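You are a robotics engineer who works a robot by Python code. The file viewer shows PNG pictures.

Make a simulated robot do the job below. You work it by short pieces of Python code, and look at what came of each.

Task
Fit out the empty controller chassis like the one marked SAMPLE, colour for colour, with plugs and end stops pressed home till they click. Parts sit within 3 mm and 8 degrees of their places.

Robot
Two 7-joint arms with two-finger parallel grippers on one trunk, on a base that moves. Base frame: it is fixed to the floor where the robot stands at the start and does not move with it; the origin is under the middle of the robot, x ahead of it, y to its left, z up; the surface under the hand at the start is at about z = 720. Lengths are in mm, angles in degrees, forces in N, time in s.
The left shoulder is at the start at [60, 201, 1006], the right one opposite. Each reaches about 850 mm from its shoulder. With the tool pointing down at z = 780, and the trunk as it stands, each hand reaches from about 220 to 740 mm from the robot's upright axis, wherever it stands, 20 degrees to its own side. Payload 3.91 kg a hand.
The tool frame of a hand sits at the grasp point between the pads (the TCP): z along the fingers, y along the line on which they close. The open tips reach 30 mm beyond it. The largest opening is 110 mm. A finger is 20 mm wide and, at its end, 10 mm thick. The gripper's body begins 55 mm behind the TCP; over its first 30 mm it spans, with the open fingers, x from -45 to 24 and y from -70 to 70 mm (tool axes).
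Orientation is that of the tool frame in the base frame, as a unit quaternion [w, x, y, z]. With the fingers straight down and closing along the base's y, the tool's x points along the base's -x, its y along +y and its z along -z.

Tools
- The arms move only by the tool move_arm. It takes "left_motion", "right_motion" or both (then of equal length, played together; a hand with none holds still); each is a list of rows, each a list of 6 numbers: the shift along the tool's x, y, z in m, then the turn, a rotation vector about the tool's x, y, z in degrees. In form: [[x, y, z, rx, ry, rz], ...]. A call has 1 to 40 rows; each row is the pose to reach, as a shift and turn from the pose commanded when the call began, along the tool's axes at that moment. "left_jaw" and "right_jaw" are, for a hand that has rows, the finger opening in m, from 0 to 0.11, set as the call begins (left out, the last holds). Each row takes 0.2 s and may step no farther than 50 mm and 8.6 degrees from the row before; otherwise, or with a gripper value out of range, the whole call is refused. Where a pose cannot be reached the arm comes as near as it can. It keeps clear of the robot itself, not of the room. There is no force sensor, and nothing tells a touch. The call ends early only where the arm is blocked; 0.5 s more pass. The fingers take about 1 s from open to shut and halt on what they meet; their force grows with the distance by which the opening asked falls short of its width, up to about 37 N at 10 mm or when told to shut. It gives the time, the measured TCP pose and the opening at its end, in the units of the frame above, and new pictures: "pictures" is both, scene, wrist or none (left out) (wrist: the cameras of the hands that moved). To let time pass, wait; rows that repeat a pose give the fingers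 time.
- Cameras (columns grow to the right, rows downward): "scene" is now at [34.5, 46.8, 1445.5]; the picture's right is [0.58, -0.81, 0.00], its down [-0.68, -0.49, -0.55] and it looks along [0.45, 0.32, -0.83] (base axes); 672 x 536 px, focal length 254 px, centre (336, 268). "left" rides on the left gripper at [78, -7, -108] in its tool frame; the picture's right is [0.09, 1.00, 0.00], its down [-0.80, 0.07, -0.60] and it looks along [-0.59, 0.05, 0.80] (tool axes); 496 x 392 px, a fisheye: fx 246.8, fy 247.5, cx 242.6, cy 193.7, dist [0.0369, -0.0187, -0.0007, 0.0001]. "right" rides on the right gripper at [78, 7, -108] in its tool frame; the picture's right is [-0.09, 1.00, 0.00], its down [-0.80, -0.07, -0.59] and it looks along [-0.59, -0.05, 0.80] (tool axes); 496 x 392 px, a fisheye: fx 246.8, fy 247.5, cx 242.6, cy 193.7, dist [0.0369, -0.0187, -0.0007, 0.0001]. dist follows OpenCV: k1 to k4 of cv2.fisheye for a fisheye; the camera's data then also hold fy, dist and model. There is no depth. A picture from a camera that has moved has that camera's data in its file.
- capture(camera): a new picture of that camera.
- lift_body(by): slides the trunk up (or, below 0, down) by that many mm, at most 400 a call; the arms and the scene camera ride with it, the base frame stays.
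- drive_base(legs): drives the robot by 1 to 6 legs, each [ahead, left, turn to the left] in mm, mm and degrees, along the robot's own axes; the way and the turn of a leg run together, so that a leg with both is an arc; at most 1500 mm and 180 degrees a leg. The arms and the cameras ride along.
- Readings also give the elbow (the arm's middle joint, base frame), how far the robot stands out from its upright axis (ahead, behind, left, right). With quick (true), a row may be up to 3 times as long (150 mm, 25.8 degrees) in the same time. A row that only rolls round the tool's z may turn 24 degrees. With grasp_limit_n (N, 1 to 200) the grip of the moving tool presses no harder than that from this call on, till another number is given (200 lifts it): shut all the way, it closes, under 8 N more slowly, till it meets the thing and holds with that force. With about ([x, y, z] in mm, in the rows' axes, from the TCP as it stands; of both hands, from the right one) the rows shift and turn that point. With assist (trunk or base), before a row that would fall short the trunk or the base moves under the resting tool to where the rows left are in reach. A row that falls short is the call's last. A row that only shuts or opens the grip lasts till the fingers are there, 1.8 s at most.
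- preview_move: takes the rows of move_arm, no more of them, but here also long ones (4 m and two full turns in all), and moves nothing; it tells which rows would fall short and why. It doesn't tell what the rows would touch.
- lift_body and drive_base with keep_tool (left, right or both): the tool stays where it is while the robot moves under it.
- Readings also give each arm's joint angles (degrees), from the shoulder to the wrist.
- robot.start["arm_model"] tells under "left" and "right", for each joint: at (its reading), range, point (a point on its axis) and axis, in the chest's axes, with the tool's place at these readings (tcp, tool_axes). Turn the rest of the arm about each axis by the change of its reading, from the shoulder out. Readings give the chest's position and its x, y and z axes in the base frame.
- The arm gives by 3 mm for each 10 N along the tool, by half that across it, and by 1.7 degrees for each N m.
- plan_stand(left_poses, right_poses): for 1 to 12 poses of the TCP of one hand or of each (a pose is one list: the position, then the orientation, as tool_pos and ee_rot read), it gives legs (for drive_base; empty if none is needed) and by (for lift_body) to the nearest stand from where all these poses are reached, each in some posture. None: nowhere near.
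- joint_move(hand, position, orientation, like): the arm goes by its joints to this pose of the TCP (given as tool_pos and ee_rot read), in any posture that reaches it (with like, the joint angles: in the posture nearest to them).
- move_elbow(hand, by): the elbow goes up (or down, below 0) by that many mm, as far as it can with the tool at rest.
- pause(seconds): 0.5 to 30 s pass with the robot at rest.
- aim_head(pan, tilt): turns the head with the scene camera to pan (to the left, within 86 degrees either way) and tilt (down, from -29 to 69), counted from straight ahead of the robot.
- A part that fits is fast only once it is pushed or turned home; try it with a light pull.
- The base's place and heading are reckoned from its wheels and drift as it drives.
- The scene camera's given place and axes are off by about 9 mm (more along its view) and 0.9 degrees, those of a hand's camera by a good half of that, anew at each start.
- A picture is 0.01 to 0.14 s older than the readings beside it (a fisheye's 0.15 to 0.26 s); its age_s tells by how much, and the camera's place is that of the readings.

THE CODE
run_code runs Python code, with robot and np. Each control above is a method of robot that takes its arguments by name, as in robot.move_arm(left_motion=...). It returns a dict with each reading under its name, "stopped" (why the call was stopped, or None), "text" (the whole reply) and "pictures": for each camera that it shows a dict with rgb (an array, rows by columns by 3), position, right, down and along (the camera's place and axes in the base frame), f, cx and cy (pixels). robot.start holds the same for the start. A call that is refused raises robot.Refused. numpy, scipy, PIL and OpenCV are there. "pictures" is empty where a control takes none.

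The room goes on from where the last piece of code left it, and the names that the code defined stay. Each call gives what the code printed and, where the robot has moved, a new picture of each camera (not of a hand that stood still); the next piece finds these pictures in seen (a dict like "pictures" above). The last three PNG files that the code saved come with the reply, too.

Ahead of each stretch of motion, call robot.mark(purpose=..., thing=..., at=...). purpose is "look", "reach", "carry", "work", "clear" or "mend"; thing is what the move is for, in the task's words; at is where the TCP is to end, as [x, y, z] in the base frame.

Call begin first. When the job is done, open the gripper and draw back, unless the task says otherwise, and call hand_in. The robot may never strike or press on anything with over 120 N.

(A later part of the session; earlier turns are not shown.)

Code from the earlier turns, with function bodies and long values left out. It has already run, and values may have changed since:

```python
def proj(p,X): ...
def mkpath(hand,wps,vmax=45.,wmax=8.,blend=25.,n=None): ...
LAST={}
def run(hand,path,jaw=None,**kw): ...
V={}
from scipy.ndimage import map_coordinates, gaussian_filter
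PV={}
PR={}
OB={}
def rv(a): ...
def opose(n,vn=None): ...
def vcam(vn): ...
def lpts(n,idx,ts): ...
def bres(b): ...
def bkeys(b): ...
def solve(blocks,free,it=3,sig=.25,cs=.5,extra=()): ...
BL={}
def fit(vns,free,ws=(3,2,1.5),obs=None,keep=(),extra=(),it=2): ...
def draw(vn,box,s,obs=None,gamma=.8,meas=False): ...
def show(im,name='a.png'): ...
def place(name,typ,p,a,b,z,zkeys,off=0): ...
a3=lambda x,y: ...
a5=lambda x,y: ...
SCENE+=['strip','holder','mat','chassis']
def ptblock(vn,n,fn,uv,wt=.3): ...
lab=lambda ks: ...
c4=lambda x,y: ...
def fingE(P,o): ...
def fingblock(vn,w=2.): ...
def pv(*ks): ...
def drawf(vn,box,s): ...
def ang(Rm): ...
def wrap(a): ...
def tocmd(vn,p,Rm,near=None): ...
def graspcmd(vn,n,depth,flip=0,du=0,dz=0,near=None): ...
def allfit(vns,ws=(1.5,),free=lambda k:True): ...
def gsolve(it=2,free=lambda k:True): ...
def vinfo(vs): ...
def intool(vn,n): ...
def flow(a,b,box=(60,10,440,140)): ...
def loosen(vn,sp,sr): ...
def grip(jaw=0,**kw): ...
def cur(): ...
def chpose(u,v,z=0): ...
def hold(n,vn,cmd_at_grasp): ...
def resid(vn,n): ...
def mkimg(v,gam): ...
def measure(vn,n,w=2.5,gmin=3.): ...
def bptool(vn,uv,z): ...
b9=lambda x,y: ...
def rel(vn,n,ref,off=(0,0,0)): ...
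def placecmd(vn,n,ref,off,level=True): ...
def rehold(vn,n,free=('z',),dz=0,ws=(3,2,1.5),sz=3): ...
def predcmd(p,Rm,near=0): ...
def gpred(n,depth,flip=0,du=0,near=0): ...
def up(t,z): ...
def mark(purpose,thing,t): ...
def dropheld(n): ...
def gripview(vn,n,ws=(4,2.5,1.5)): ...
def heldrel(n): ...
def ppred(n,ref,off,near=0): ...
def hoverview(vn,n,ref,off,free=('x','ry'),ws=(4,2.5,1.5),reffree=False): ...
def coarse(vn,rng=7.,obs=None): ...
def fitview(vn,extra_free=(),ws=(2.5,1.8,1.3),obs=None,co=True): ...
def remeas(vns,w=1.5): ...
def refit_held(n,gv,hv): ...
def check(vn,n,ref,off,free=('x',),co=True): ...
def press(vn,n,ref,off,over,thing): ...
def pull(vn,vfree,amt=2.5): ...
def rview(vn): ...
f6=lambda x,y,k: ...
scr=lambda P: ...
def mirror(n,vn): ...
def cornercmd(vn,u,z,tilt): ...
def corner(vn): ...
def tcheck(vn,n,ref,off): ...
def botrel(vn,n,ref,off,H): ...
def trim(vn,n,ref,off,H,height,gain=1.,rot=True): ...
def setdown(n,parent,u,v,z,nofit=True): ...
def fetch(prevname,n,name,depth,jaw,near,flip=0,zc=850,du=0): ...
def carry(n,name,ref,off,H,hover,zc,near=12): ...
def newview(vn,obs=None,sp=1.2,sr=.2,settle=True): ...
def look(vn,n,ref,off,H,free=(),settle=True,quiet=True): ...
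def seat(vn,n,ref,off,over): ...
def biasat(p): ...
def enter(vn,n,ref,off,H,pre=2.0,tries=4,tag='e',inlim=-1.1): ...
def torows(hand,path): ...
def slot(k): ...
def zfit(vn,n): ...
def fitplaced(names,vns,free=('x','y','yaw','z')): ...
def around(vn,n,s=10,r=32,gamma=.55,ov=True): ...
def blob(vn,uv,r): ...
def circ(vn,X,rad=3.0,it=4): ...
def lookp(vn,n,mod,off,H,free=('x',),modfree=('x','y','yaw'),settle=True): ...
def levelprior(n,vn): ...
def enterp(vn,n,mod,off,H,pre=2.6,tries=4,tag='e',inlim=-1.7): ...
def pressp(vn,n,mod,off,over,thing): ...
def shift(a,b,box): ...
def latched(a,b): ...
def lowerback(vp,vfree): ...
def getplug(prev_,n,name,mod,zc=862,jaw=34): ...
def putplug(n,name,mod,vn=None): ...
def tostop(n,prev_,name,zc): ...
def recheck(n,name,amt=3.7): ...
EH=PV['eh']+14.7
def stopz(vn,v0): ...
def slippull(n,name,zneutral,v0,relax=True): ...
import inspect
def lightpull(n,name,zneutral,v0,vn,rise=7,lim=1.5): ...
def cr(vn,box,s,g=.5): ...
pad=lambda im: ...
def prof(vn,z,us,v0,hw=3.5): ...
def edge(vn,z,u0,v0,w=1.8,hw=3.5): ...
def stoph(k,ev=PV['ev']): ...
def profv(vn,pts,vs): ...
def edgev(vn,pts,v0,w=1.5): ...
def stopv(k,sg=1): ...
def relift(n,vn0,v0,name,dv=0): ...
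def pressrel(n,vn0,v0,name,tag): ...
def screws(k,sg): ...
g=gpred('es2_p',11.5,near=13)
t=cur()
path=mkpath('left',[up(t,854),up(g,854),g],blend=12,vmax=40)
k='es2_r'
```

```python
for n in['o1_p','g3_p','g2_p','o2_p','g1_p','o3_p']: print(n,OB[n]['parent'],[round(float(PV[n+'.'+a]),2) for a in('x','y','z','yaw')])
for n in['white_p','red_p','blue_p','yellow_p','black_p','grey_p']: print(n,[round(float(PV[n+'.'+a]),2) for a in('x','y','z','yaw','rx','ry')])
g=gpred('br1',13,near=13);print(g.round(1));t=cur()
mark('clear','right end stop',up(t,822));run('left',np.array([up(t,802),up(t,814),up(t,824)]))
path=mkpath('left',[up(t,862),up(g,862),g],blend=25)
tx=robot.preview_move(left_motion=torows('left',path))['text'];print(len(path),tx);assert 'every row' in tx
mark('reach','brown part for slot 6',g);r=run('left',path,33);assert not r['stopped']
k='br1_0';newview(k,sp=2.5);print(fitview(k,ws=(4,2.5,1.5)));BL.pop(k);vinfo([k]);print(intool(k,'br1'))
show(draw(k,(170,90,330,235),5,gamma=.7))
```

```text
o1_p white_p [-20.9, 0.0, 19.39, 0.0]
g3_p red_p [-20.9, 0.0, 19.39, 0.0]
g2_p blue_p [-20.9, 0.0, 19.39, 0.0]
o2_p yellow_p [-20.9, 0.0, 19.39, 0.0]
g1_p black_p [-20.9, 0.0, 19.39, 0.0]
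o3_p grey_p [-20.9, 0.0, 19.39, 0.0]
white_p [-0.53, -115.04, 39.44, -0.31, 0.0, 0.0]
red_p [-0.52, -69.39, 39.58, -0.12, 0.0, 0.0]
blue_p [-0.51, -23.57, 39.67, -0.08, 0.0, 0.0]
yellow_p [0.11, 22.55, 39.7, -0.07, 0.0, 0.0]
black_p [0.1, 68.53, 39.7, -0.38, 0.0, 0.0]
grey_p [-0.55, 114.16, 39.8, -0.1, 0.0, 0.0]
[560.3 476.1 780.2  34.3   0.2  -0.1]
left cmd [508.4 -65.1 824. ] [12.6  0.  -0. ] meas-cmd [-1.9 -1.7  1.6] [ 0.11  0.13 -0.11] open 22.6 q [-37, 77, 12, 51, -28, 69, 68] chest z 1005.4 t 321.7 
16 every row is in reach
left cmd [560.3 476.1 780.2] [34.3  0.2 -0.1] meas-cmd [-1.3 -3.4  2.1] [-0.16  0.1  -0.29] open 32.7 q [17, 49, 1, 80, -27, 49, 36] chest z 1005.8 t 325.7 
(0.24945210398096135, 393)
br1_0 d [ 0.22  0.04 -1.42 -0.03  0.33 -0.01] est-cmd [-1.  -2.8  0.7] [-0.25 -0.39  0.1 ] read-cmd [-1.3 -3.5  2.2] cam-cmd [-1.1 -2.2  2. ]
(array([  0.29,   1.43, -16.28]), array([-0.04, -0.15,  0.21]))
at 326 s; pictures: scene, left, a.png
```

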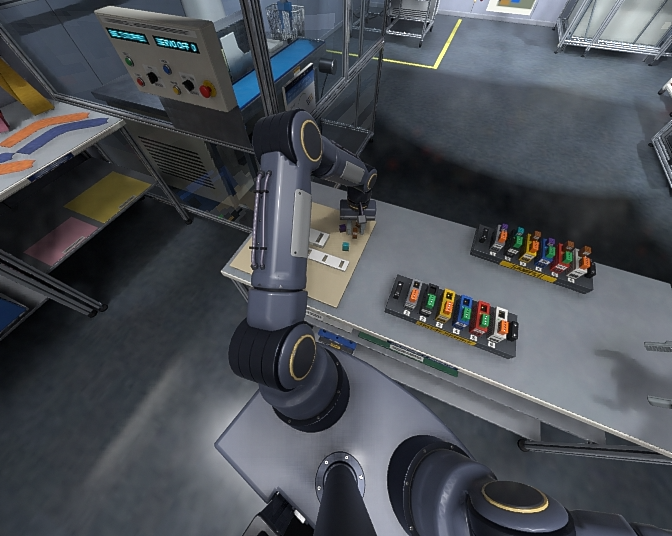

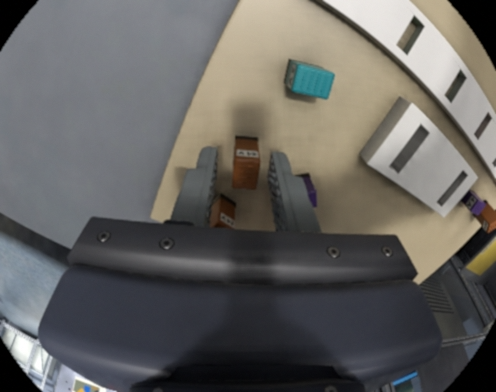

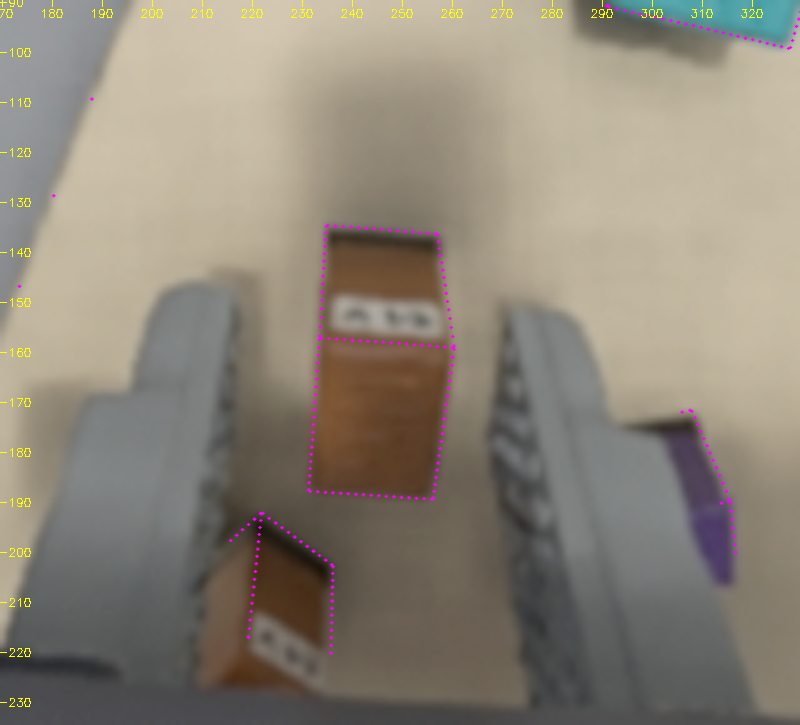

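```python
def closeon(n,vn0):
    q,a=intool(vn0,n);t=cur();Rz=rv(np.array([0,0,t[3]]));t[:3]+=Rz@np.array([0,.8*q[1] if abs(q[1])>.7 else 0,0])
    run('left',np.array([t]),0)
    if LAST['left']['left_opening']>16.3: grip(0)
    newview(n+'_a',sp=2.5,settle=False);vn=n+'_a';OB[n]['nofit']=True;print(fitview(vn,ws=(4,2.5,1.5)));BL.pop(vn)
    q=hold(n,vn,cur());V[vn]['obs']=list(SCENE);h=n+'_h'
    qq,a=intool(vn,n);PV[h+'.y']=-.1;PV[h+'.rx']=0;PV[h+'.ry']=a[1]
    for k,s in(('y',.1),('rx',.01),('ry',.01),('yaw',.01),('z',.05)): PR[h+'.'+k]=(PV[h+'.'+k],s)
    print(fit([vn],lambda k:k==h+'.x',ws=(2.5,1.5),obs=[h]));BL.pop(vn);pv(h);print(a)
    return vn
closeon('br1','br1_0')
show(draw('br1_a',(190,95,300,225),5,gamma=.7))
```

```text
left cmd [559.7 477.  780.2] [34.3  0.2 -0.1] meas-cmd [-3.5 -3.5  2.7] [-0.08  0.24 -0.29] open 14.6 q [17, 48, 1, 80, -27, 49, 36] chest z 1005.8 t 327.0 
(0.22194283081424282, 332)
held [  0.84   0.19 -17.19] 0
(0.3177096157501809, 30)
br1_h.x=1.09(0.10) br1_h.y=-0.10(0.00) br1_h.z=-17.19(0.00)
[-0.01 -0.11  0.22]
at 327 s; pictures: scene, left, a.png
```

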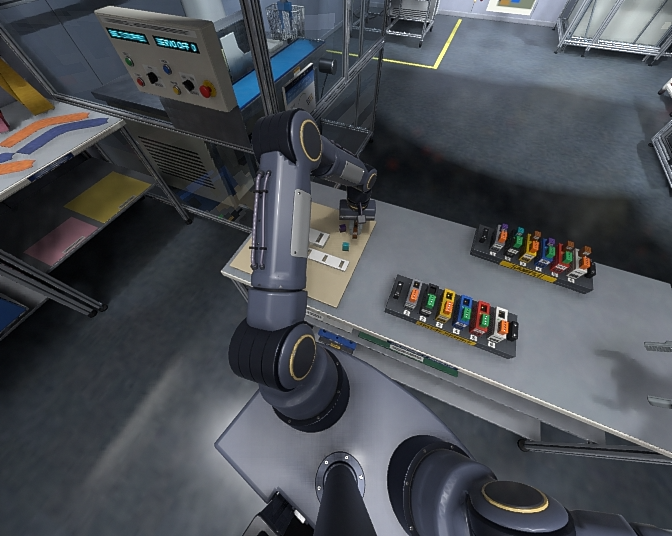

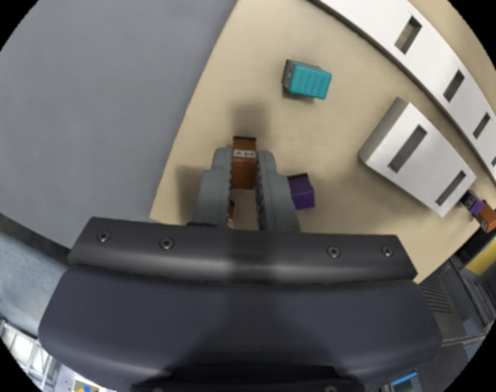

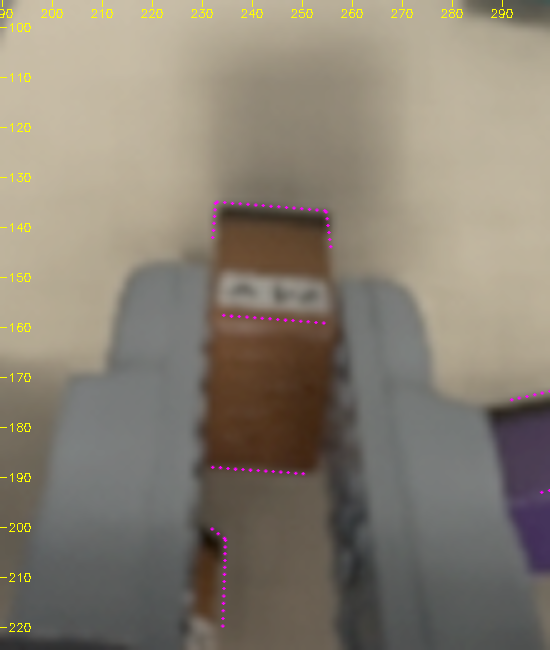

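```python
SU=PV['su'];Hb=PV['bH'];OFFb=(SU,0,Hb-8.5)
carry('br1','brown part into slot 6','white_p',OFFb,Hb,5.5,878)
lookp('br1_b','br1','white_p',OFFb,Hb)
show(draw('br1_b',(180,55,310,215),6,gamma=.7))
```

```text
[519.6 -18.7 849.   12.4  -0.1  -0.1]
16 every row is in reach
left cmd [519.6 -18.7 849. ] [12.4 -0.1 -0.1] meas-cmd [ 0.2 -2.9  0.5] [-0.24 -0.03 -0.01] open 14.6 q [-33, 70, 11, 59, -28, 68, 65] chest z 1004.2 t 330.8 
br1_b fit 0.21/655 mod 0.07/63 held 0.57/30 held x,z [  0.9  -17.19] mod [  -0.42 -115.13   39.44   -0.08    0.  ] est-cmd [ 1.  -0.2 -0.5] BOTTOM [ 2.22 -0.3   3.63] [-0.21  0.06 -0.3 ]
at 331 s; pictures: scene, left, a.png
```

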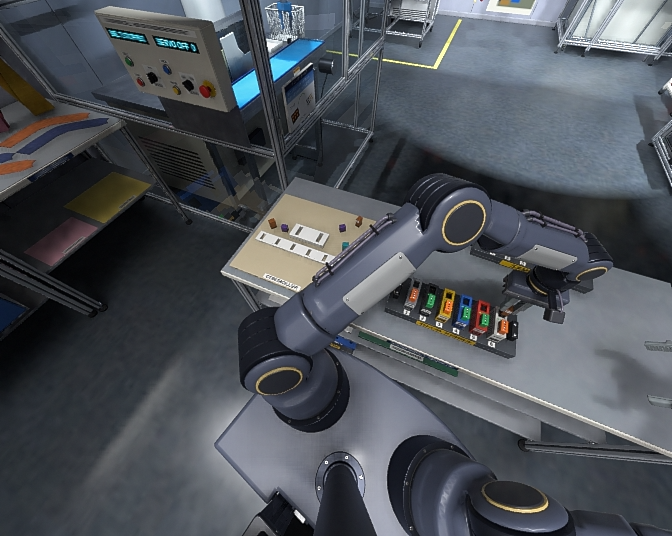

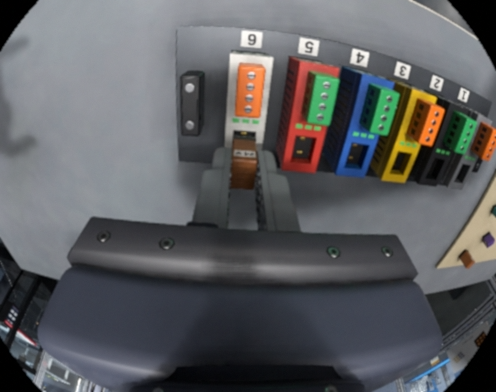

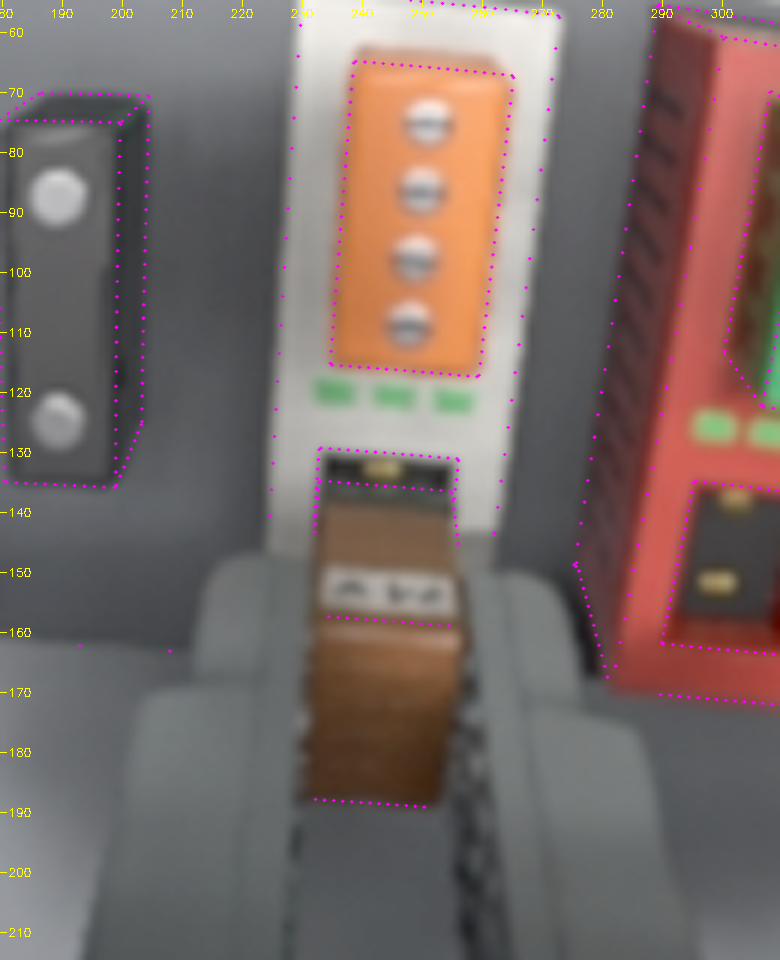

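```python
def eprof(vn,mod,pts,axis,ss):
    p2,R2=opose(mod);cam=vcam(vn);im=V[vn]['rgb'].astype(float)
    X=np.array([[[u,s,z] if axis==1 else [s,u,z] for u,z in pts] for s in ss]).reshape(-1,3)@R2.T+p2
    uv=proj(cam,X);return np.stack([map_coordinates(gaussian_filter(im[...,i],.4),uv.T[::-1],order=3).reshape(len(ss),-1).mean(1) for i in range(3)],1)
def eedge(vn,mod,pts,axis,s0,w=1.3):
    for _ in range(3):
        ss=s0+np.arange(-w,w+.01,.05);d=np.linalg.norm(np.gradient(eprof(vn,mod,pts,axis,ss),axis=0),axis=1);d=np.maximum(d-.35*d.max(),0);s0=(d*ss).sum()/d.sum()
    return s0
def plugc(vn,mod):
    o=[]
    for ur in(np.arange(-34,-22,.5),np.arange(-20,-8,.5)):
        pe=[eedge(vn,mod,[(u,19.0) for u in ur],1,s*7.8) for s in(-1,1)];me=[eedge(vn,mod,[(u,0) for u in ur],1,s*13.9) for s in(-1,1)]
        o.append('v %.2f (w %.1f %.1f)'%(np.mean(pe)-np.mean(me),pe[1]-pe[0],me[1]-me[0]))
    pb=eedge(vn,mod,[(v,19.2) for v in np.arange(-5,5,.5)],0,-5.3);pf=eedge(vn,mod,[(v,0) for v in np.arange(-5,5,.5)],0,-36.8)
    mf=eedge(vn,mod,[(v,0) for v in np.arange(-10,10,.5)],0,-41.8);sf=eedge(vn,mod,[(v,0) for v in np.arange(-6,6,.5)],0,11.4,1.)
    print(vn,mod,o,'u: back-socket %.2f front-modfront %.2f'%(pb-sf,pf-mf))
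plugc('br1_b','white_p')
PV['br1_h.x']=1.05
_lookp=lookp
def lookq(vn,n,mod,off,H,**k): return _lookp(vn,n,mod,off,H,free=(),**k)
src=inspect.getsource(enterp).replace('def enterp','def enterq').replace('lookp(','lookq(');exec(src)
vn=enterq('br1_b','br1','white_p',OFFb,Hb,pre=3,inlim=-1.8)
if vn: plugc(vn,'white_p');show(draw(vn,(180,55,310,215),6,gamma=.7))
```

```text
br1_b white_p ['v 0.01 (w 15.8 28.0)', 'v 0.01 (w 15.7 28.1)'] u: back-socket -16.61 front-modfront 5.75
trim [-1.68 -0.1  -6.63  0.    0.    0.  ]
left cmd [517.9 -18.8 842.3] [12.4 -0.1 -0.1] meas-cmd [-0.7 -2.5 -0.1] [-0.24 -0.03 -0.01] open 14.6 q [-33, 70, 11, 59, -28, 67, 66] chest z 1004.2 t 332.1 
br1_e0 fit 0.20/652 mod 0.09/66 held 0.45/22 held x,z [  1.05 -17.19] mod [  -0.45 -115.59   39.44   -0.15    0.  ] est-cmd [ 0.4 -1.2 -0.3] BOTTOM [-0.03 -0.36 -2.79] [-0.2  -0.01 -0.22]
br1_e0 white_p ['v -0.11 (w 15.8 28.1)', 'v -0.10 (w 15.7 28.1)'] u: back-socket -16.82 front-modfront 5.52
at 333 s; pictures: scene, left, a.png
```

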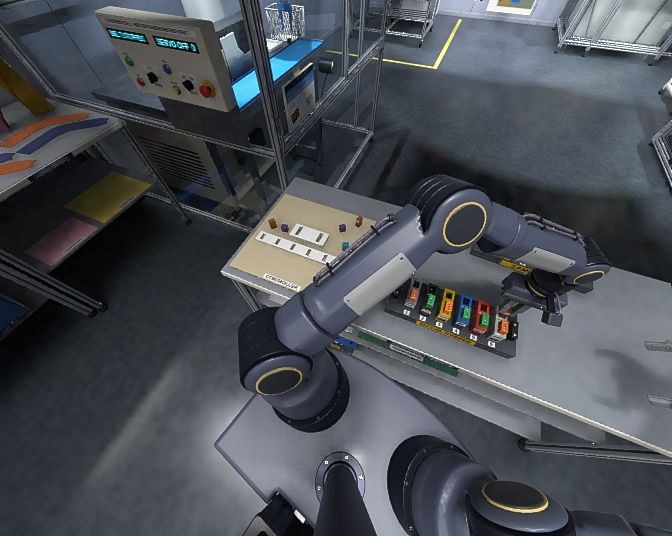

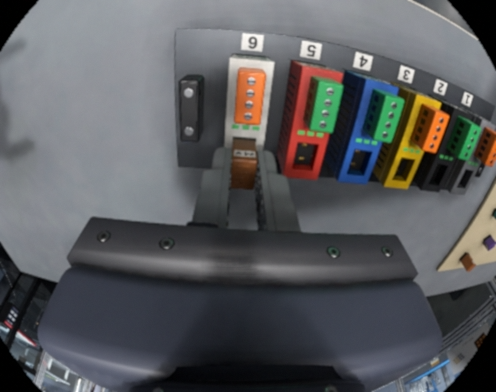

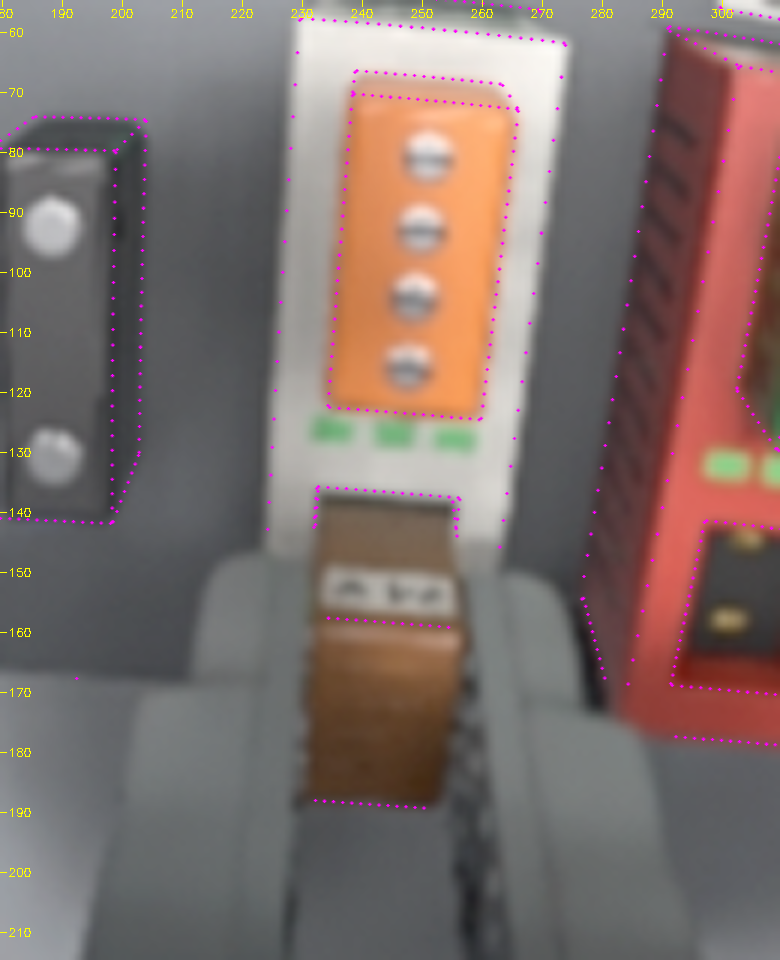

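```python
def seatq(vn,n,mod,off,H,v0,over=2.2):
    e,a=botrel(vn,n,mod,off,H);R2=opose(mod)[1];t=cur()
    dv=-.7*(e[1]+PV[mod+'.y']-v0);t[:3]+=R2@np.array([-.6*e[0],dv,-8.5-e[2]-over]);print('seat',(t-cur()).round(2))
    run('left',np.array([cur()+(t-cur())*s for s in(.55,.9,1)]))
    k=n+'_s';o=lookq(k,n,mod,off,H);plugc(k,mod);show(draw(k,(180,55,310,215),6,gamma=.7));return o
seatq(vn,'br1','white_p',OFFb,Hb,-115.0)
```

```text
seat [-0.13  0.65 -7.91  0.    0.    0.  ]
left cmd [517.8 -18.1 834.4] [12.4 -0.1 -0.1] meas-cmd [-1.  -1.5  2.8] [-0.1  -0.25 -0.01] open 14.6 q [-33, 70, 11, 60, -29, 66, 66] chest z 1004.3 t 333.3 
br1_s fit 0.18/663 mod 0.12/62 held 0.55/18 held x,z [  1.05 -17.19] mod [  -0.47 -115.4    39.44   -0.23    0.  ] est-cmd [ 0.3 -1.8  1.9] BOTTOM [-0.07 -0.34 -8.42] [-0.17 -0.2  -0.11]
br1_s white_p ['v 0.05 (w 15.9 28.1)', 'v -0.00 (w 15.7 28.1)'] u: back-socket -16.84 front-modfront 5.50
at 334 s; pictures: scene, left, a.png
```

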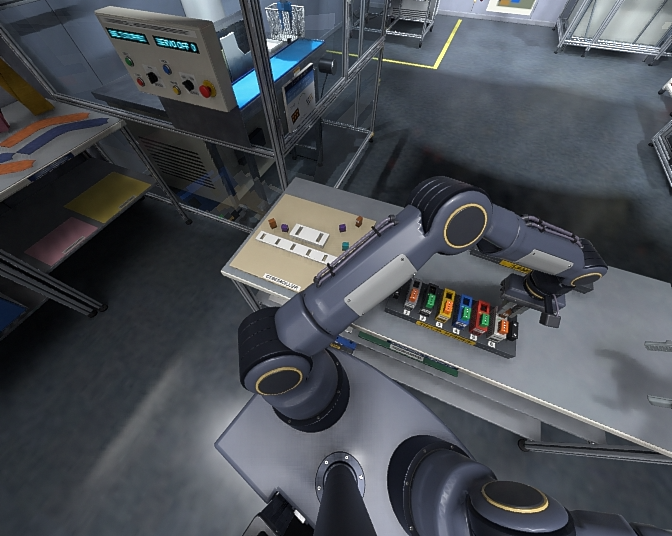

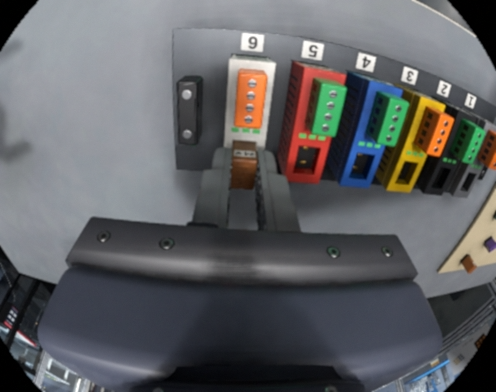

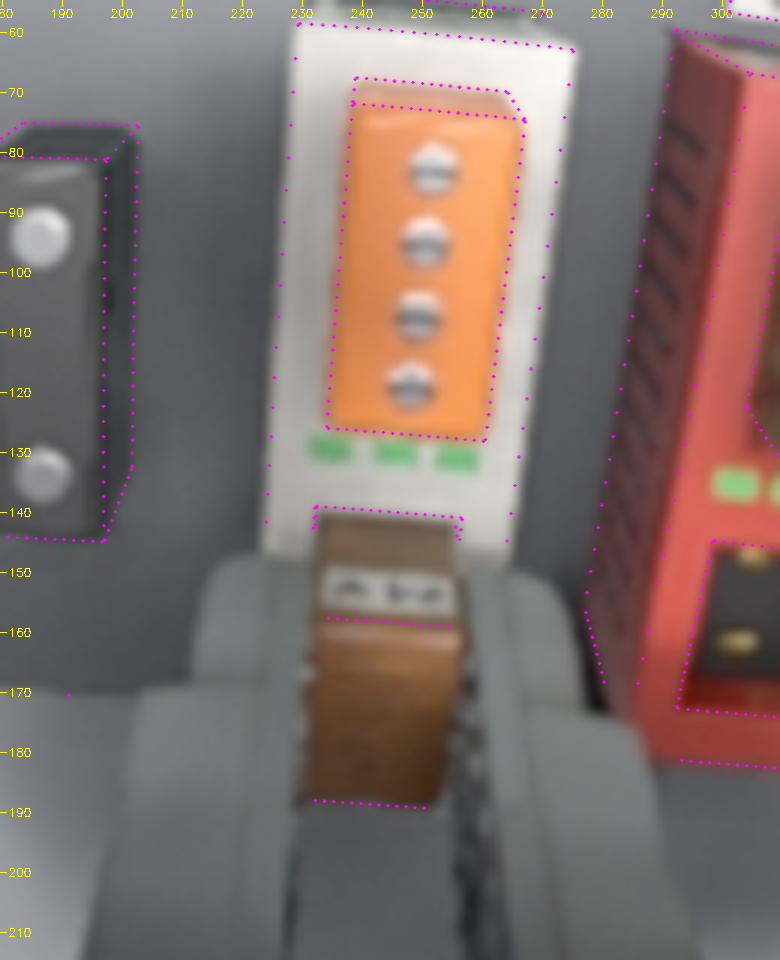

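```python
def nextpart(pn,pname,pmod,pH,n,name,depth,near=13,flip=0,zc=864):
    g=gpred(n,depth,flip=flip,near=near);print(g.round(1));t=cur()
    path=mkpath('left',[up(t,zc),up(g,zc-15),g],blend=22)
    tx=robot.preview_move(left_motion=torows('left',path))['text'];print(len(path),tx);assert 'every row' in tx
    print(path[:5,:3].round(0).tolist(),path[-5:,:3].round(0).tolist())
    setdown(pn,pmod,SU,0,pH-8.5)
    mark('clear',pname,up(t,zc));grip(33)
    mark('reach',name,g);r=run('left',path);assert not r['stopped']
    k=n+'_0';newview(k,sp=2.5);OB[n]['nofit']=True;print(fitview(k,ws=(4,2.5,1.5)));OB[n]['nofit']=False;vinfo([k]);print(intool(k,n))
    for a,s in(('x',1.5),('y',1.5),('yaw',3)): PR[n+'.'+a]=(PV[n+'.'+a],s)
    print(fit([k],lambda q:q in(n+'.x',n+'.y',n+'.yaw'),ws=(3,2,1.4),obs=[n]));BL.pop(k);print(intool(k,n))
    show(draw(k,(170,90,330,235),5,gamma=.7),'b.png');return k
k=nextpart('br1','brown part in slot 6','white_p',Hb,'br2','brown part for slot 5',13,zc=872)
q,a=intool(k,'br2');assert abs(q[0])<4 and abs(q[1])<3.5 and abs((a[2]+90)%180-90)<5
closeon('br2',k);show(draw('br2_a',(190,95,300,225),5,gamma=.7))
```

```text
[612.6 492.6 780.4  -4.5   0.2   0.1]
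16 every row is in reach
[[518.0, -18.0, 854.0], [523.0, 10.0, 871.0], [531.0, 53.0, 870.0], [539.0, 95.0, 869.0], [547.0, 137.0, 867.0]] [[602.0, 433.0, 859.0], [609.0, 475.0, 857.0], [613.0, 493.0, 823.0], [613.0, 493.0, 795.0], [613.0, 493.0, 780.0]]
left cmd [517.8 -18.1 834.4] [12.4 -0.1 -0.1] meas-cmd [-2.4 -2.9  1.1] [0.09 0.12 0.1 ] open 33.0 q [-33, 71, 11, 60, -28, 66, 66] chest z 1004.2 t 335.4 
left cmd [612.6 492.6 780.4] [-4.5  0.2  0.1] meas-cmd [-4.5 -1.7  0.3] [-0.09  0.22 -0.05] open 33.0 q [22, 57, 12, 63, -34, 59, -3] chest z 1006.5 t 339.7 
(0.268011557804829, 88)
br2_0 d [-0.35 -0.17 -0.92  0.12 -0.18  0.07] est-cmd [-3.8 -1.3 -0.5] [ 0.03 -0.    0.05] read-cmd [-4.5 -1.8  0.3] cam-cmd [-2.5 -0.4  0.6]
(array([  2.24,   0.14, -15.33]), array([-0.16,  0.21, -0.08]))
(0.2648571921093947, 62)
(array([  2.82,   0.03, -15.34]), array([-0.15,  0.22,  3.59]))
left cmd [612.6 492.6 780.4] [-4.5  0.2  0.1] meas-cmd [-4.8 -0.  -1.1] [-0.09  0.22 -0.05] open 15.2 q [22, 57, 12, 63, -34, 59, -3] chest z 1006.5 t 341.0 
(0.34827536461965686, 94)
held [  3.27   0.03 -14.39] 0
(0.162732412982561, 26)
br2_h.x=3.04(0.09) br2_h.y=-0.10(0.00) br2_h.z=-14.39(0.00)
[-0.14  0.17  3.61]
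at 341 s; pictures: scene, left, b.png, a.png
```

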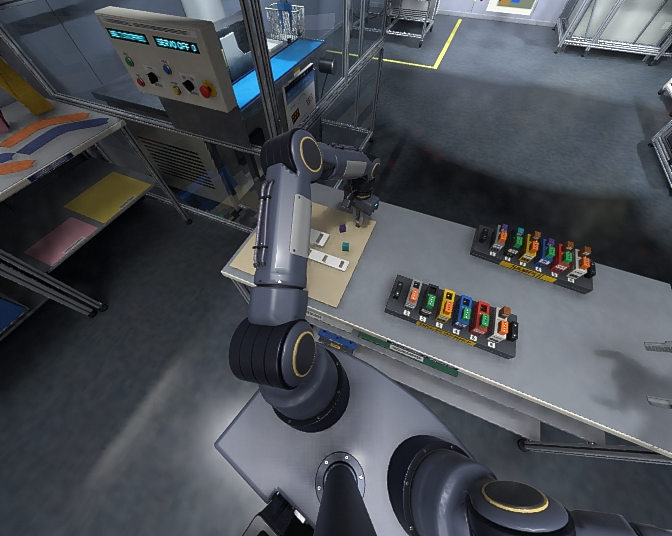

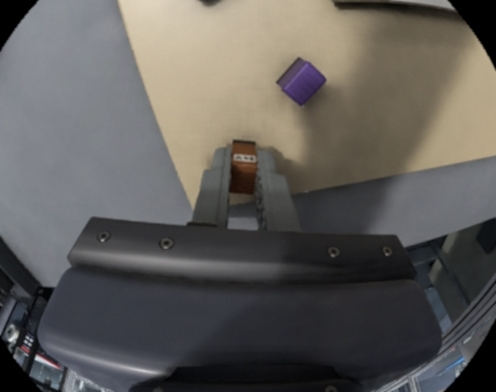

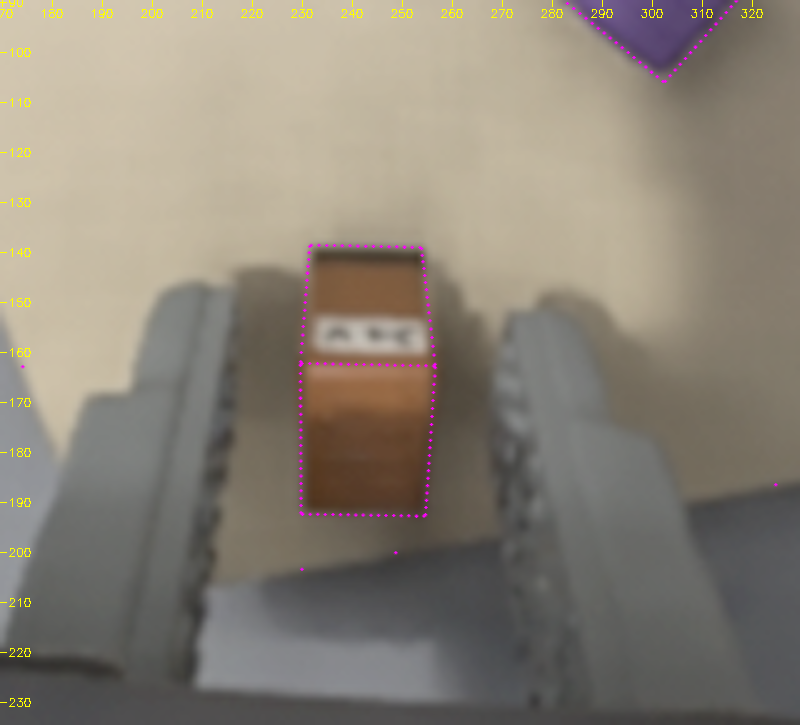

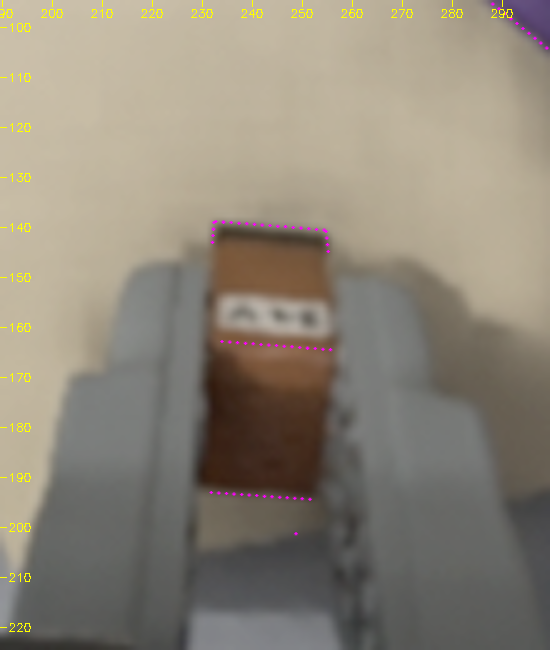

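```python
carry('br2','brown part into slot 5','red_p',OFFb,Hb,5.5,876)
lookq('br2_b','br2','red_p',OFFb,Hb);plugc('br2_b','red_p')
show(draw('br2_b',(150,55,310,215),6,gamma=.7))
```

```text
[507.   25.4 846.6  12.6   0.2  -0. ]
15 every row is in reach
left cmd [507.   25.4 846.6] [12.6  0.2 -0. ] meas-cmd [ 0.2 -2.7  2.6] [-0.24  0.09 -0.12] open 15.1 q [-29, 63, 12, 71, -31, 62, 66] chest z 1006.8 t 344.8 
br2_b fit 0.22/696 mod 0.20/57 held 0.28/21 held x,z [  3.04 -14.39] mod [ -0.6  -69.6   39.58  -0.14   0.  ] est-cmd [ 0.8 -1.4  1.8] BOTTOM [ 1.49 -0.95  6.27] [-0.04  0.15 -0.27]
br2_b red_p ['v 0.02 (w 15.6 27.9)', 'v 0.00 (w 15.7 28.0)'] u: back-socket -16.52 front-modfront 6.41
at 345 s; pictures: scene, left, a.png
```

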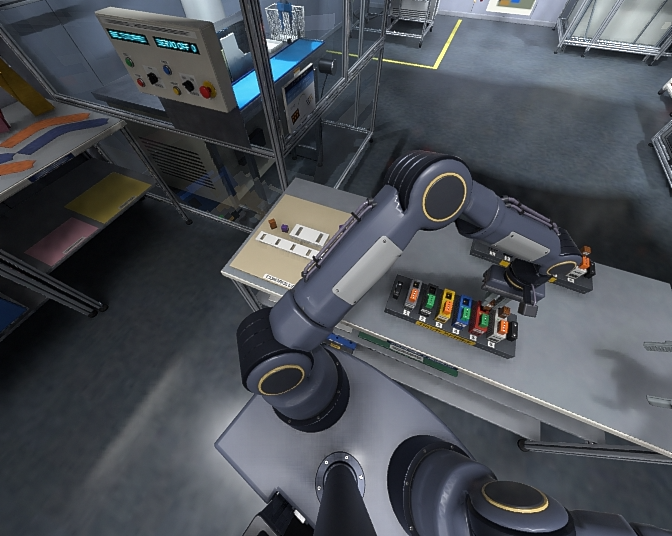

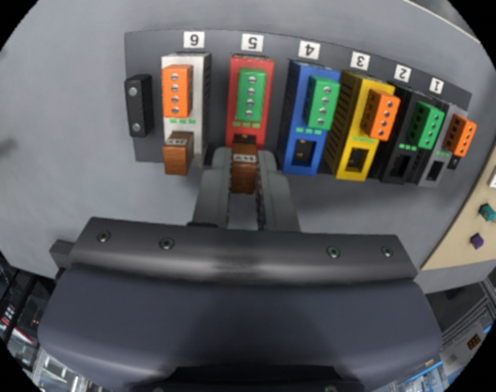

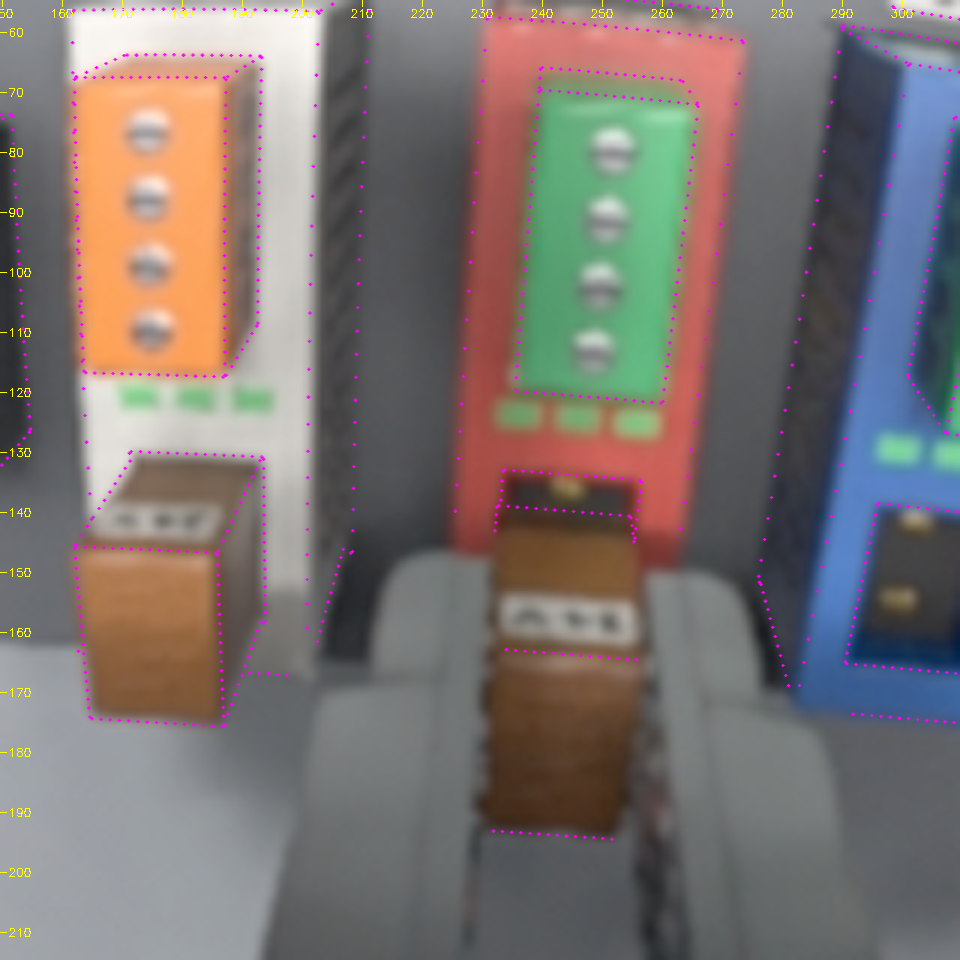

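```python
vn=enterq('br2_b','br2','red_p',OFFb,Hb,pre=3,inlim=-1.8)
if vn: seatq(vn,'br2','red_p',OFFb,Hb,-69.2)
```

```text
trim [-1.18  0.4  -9.27  0.    0.    0.  ]
left cmd [505.8  25.8 837.3] [12.6  0.2 -0. ] meas-cmd [-1.2 -1.   5. ] [-0.23 -0.03 -0.12] open 15.1 q [-29, 64, 12, 72, -31, 61, 66] chest z 1006.9 t 346.0 
br2_e0 fit 0.24/695 mod 0.19/61 held 0.28/21 held x,z [  3.04 -14.39] mod [ -0.67 -69.58  39.58  -0.05   0.  ] est-cmd [ 0.3 -1.1  3.1] BOTTOM [ 0.27  0.03 -1.67] [-0.08  0.01 -0.27]
trim [-0.2  -0.09 -1.33  0.    0.    0.  ]
left cmd [505.6  25.8 836.3] [12.6  0.2 -0. ] meas-cmd [-0.7 -1.2  3.4] [-0.09 -0.24 -0.23] open 15.1 q [-29, 64, 11, 72, -31, 60, 67] chest z 1006.8 t 346.9 
br2_e1 fit 0.22/691 mod 0.15/62 held 0.27/20 held x,z [  3.04 -14.39] mod [ -0.8  -69.54  39.58  -0.09   0.  ] est-cmd [ 0.2 -0.9  2.8] BOTTOM [ 0.2   0.17 -3.01] [-0.09 -0.08 -0.24]
seat [-0.14  0.09 -7.69  0.    0.    0.  ]
left cmd [505.4  25.8 828.6] [12.6  0.2 -0. ] meas-cmd [-1.  -1.6  5.3] [-0.09 -0.24 -0.12] open 15.1 q [-29, 64, 11, 72, -31, 60, 67] chest z 1007.0 t 348.2 
br2_s fit 0.23/703 mod 0.21/56 held 0.22/17 held x,z [  3.04 -14.39] mod [ -0.78 -69.61  39.58  -0.15   0.  ] est-cmd [ 0.4 -1.3  4.6] BOTTOM [ 0.3  -0.07 -8.84] [-0.08 -0.24 -0.12]
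br2_s red_p ['v 0.01 (w 15.7 27.9)', 'v 0.01 (w 15.6 28.0)'] u: back-socket -16.65 front-modfront 5.77
at 349 s; pictures: scene, left, a.png
```

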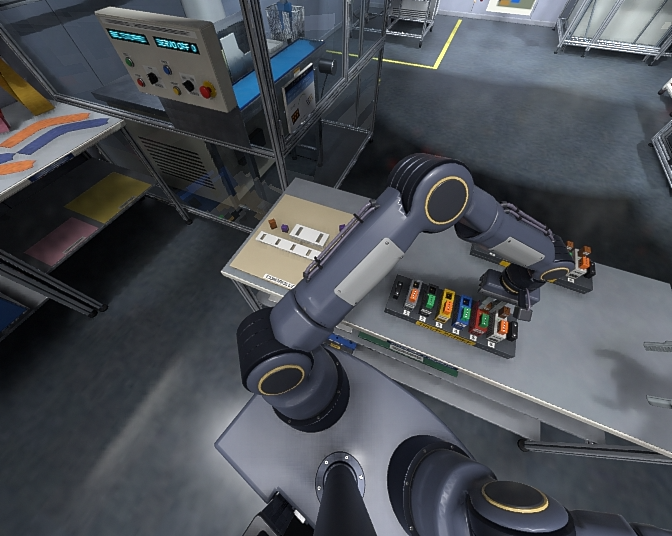

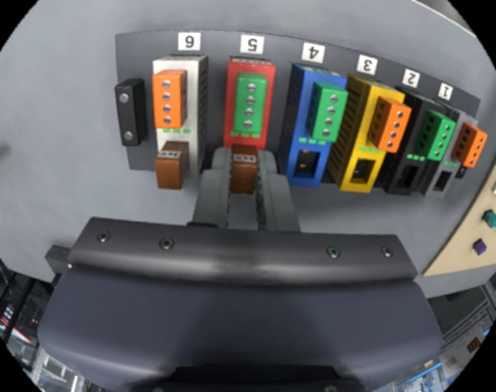

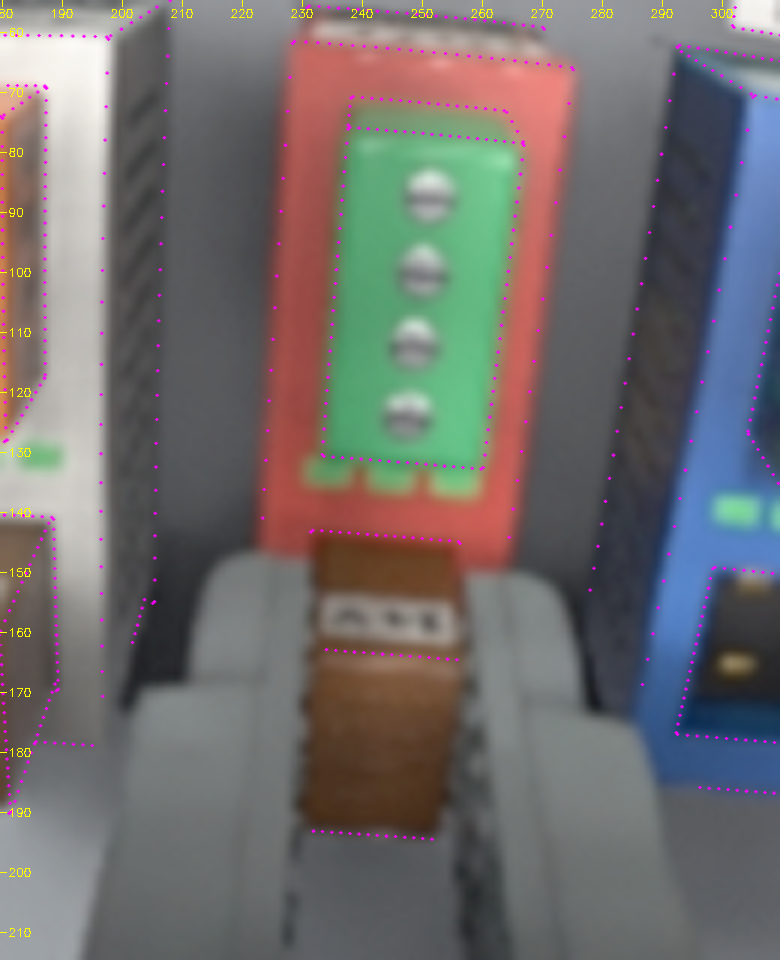

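```python
k=nextpart('br2','brown part in slot 5','red_p',Hb,'pu1','purple part for slot 4',10,zc=872)
q,a=intool(k,'pu1');assert abs(q[0])<4 and abs(q[1])<3.5 and abs((a[2]+90)%180-90)<5
```

```text
[556.8 526.3 773.7 -35.8   0.2   0.2]
16 every row is in reach
[[505.0, 26.0, 848.0], [508.0, 49.0, 871.0], [512.0, 92.0, 870.0], [517.0, 134.0, 869.0], [521.0, 176.0, 867.0]] [[551.0, 474.0, 859.0], [556.0, 516.0, 855.0], [557.0, 526.0, 816.0], [557.0, 526.0, 788.0], [557.0, 526.0, 774.0]]
left cmd [505.4  25.8 828.6] [12.6  0.2 -0. ] meas-cmd [-3.1 -2.5  2.8] [-0.01  0.11 -0.12] open 32.6 q [-29, 65, 11, 72, -31, 60, 67] chest z 1006.7 t 349.5 
left cmd [556.8 526.3 773.7] [-35.8   0.2   0.2] meas-cmd [-3.2 -1.3  1.7] [-0.12  0.14 -0.05] open 32.6 q [32, 50, 17, 76, -40, 54, -34] chest z 1006.4 t 353.6 
(0.21005484344109396, 235)
pu1_0 d [-0.16 -0.03 -0.31 -0.09  0.02  0.12] est-cmd [-3.3 -0.9  1.7] [ 0.1  -0.04 -0.26] read-cmd [-3.3 -1.4  1.7] cam-cmd [-2.9 -0.3  2.4]
(array([  1.67,   0.66, -20.72]), array([ 0.05,  0.12, -0.16]))
(0.19048026095047207, 53)
(array([  1.67,   0.59, -20.72]), array([ 0.05,  0.12, -1.5 ]))
at 354 s; pictures: scene, left, b.png
```

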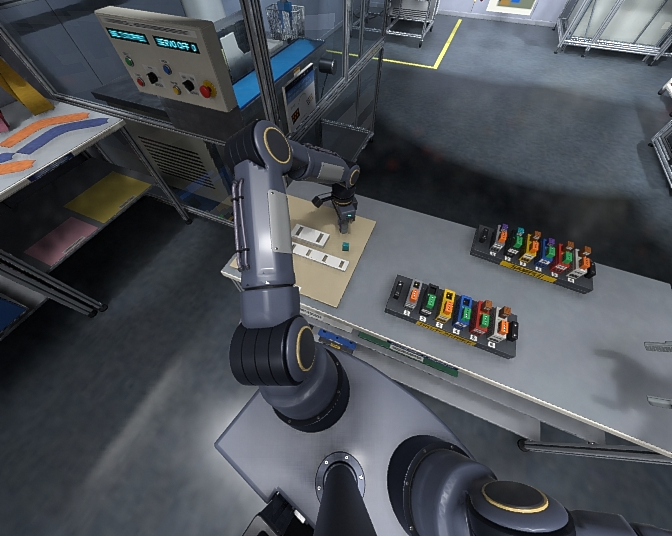

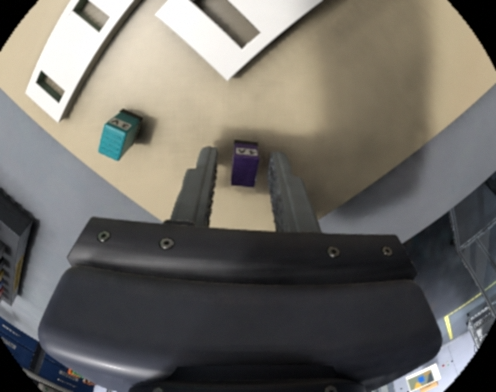

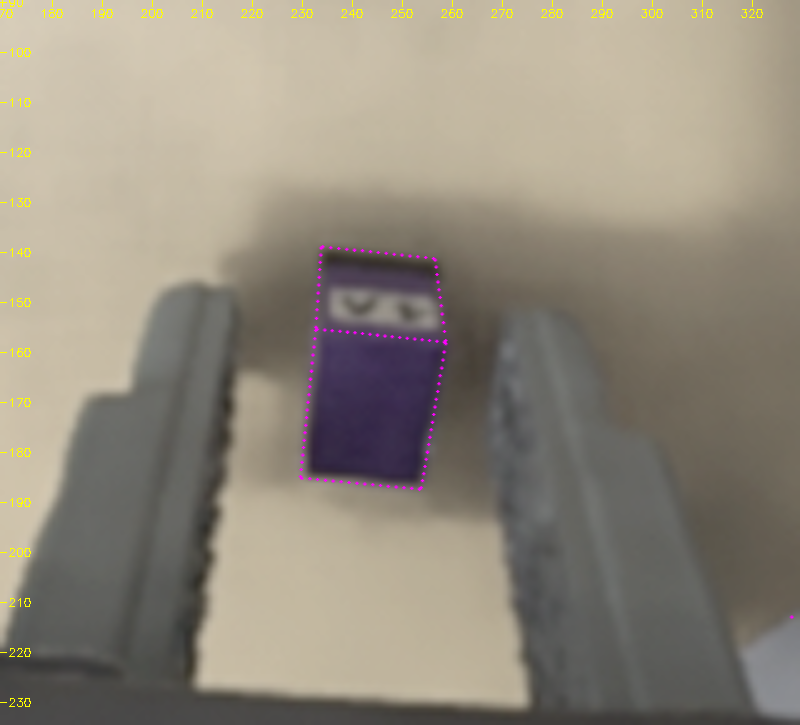

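```python
src=inspect.getsource(closeon).replace('def closeon(n,vn0):','def closeon(n,vn0,dz=0):').replace("    run('left',np.array([t]),0)","    t[2]+=dz;run('left',np.array([t]),0)");exec(src)
closeon('pu1',k,-1.3);show(draw('pu1_a',(190,95,300,225),5,gamma=.7),'b.png')
assert 14.3<LAST['left']['left_opening']<15.6
Hf=PV['fH'];OFFf=(SU,0,Hf-8.5)
carry('pu1','purple part into slot 4','blue_p',OFFf,Hf,5.5,868)
lookq('pu1_b','pu1','blue_p',OFFf,Hf);plugc('pu1_b','blue_p')
show(draw('pu1_b',(150,55,310,215),6,gamma=.7))
```

```text
left cmd [556.8 526.3 772.4] [-35.8   0.2   0.2] meas-cmd [-2.5 -1.1  1.2] [-0.19  0.29 -0.05] open 14.7 q [32, 50, 17, 76, -40, 54, -34] chest z 1006.4 t 354.9 
(0.22056842276416566, 235)
held [  1.15   1.23 -19.13] 0
(0.3192668485976313, 25)
pu1_h.x=1.59(0.09) pu1_h.y=-0.10(0.00) pu1_h.z=-19.13(0.00)
[ 0.09  0.08 -1.5 ]
[498.   70.4 841.   12.8   0.2   0. ]
15 every row is in reach
left cmd [498.   70.4 841. ] [12.8  0.2  0. ] meas-cmd [-3.4 -2.   1.9] [-0.05  0.11 -0.13] open 14.6 q [-25, 58, 11, 81, -32, 58, 66] chest z 1004.5 t 358.7 
pu1_b fit 0.23/740 mod 0.34/53 held 0.58/25 held x,z [  1.59 -19.13] mod [ -0.74 -23.8   39.67  -0.07   0.  ] est-cmd [-1.8 -1.4  1.1] BOTTOM [-1.17 -0.14  5.02] [ 0.25  0.2  -0.16]
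pu1_b blue_p ['v -0.04 (w 15.6 27.3)', 'v 0.04 (w 15.6 27.5)'] u: back-socket -16.87 front-modfront 5.98
at 359 s; pictures: scene, left, b.png, a.png
```

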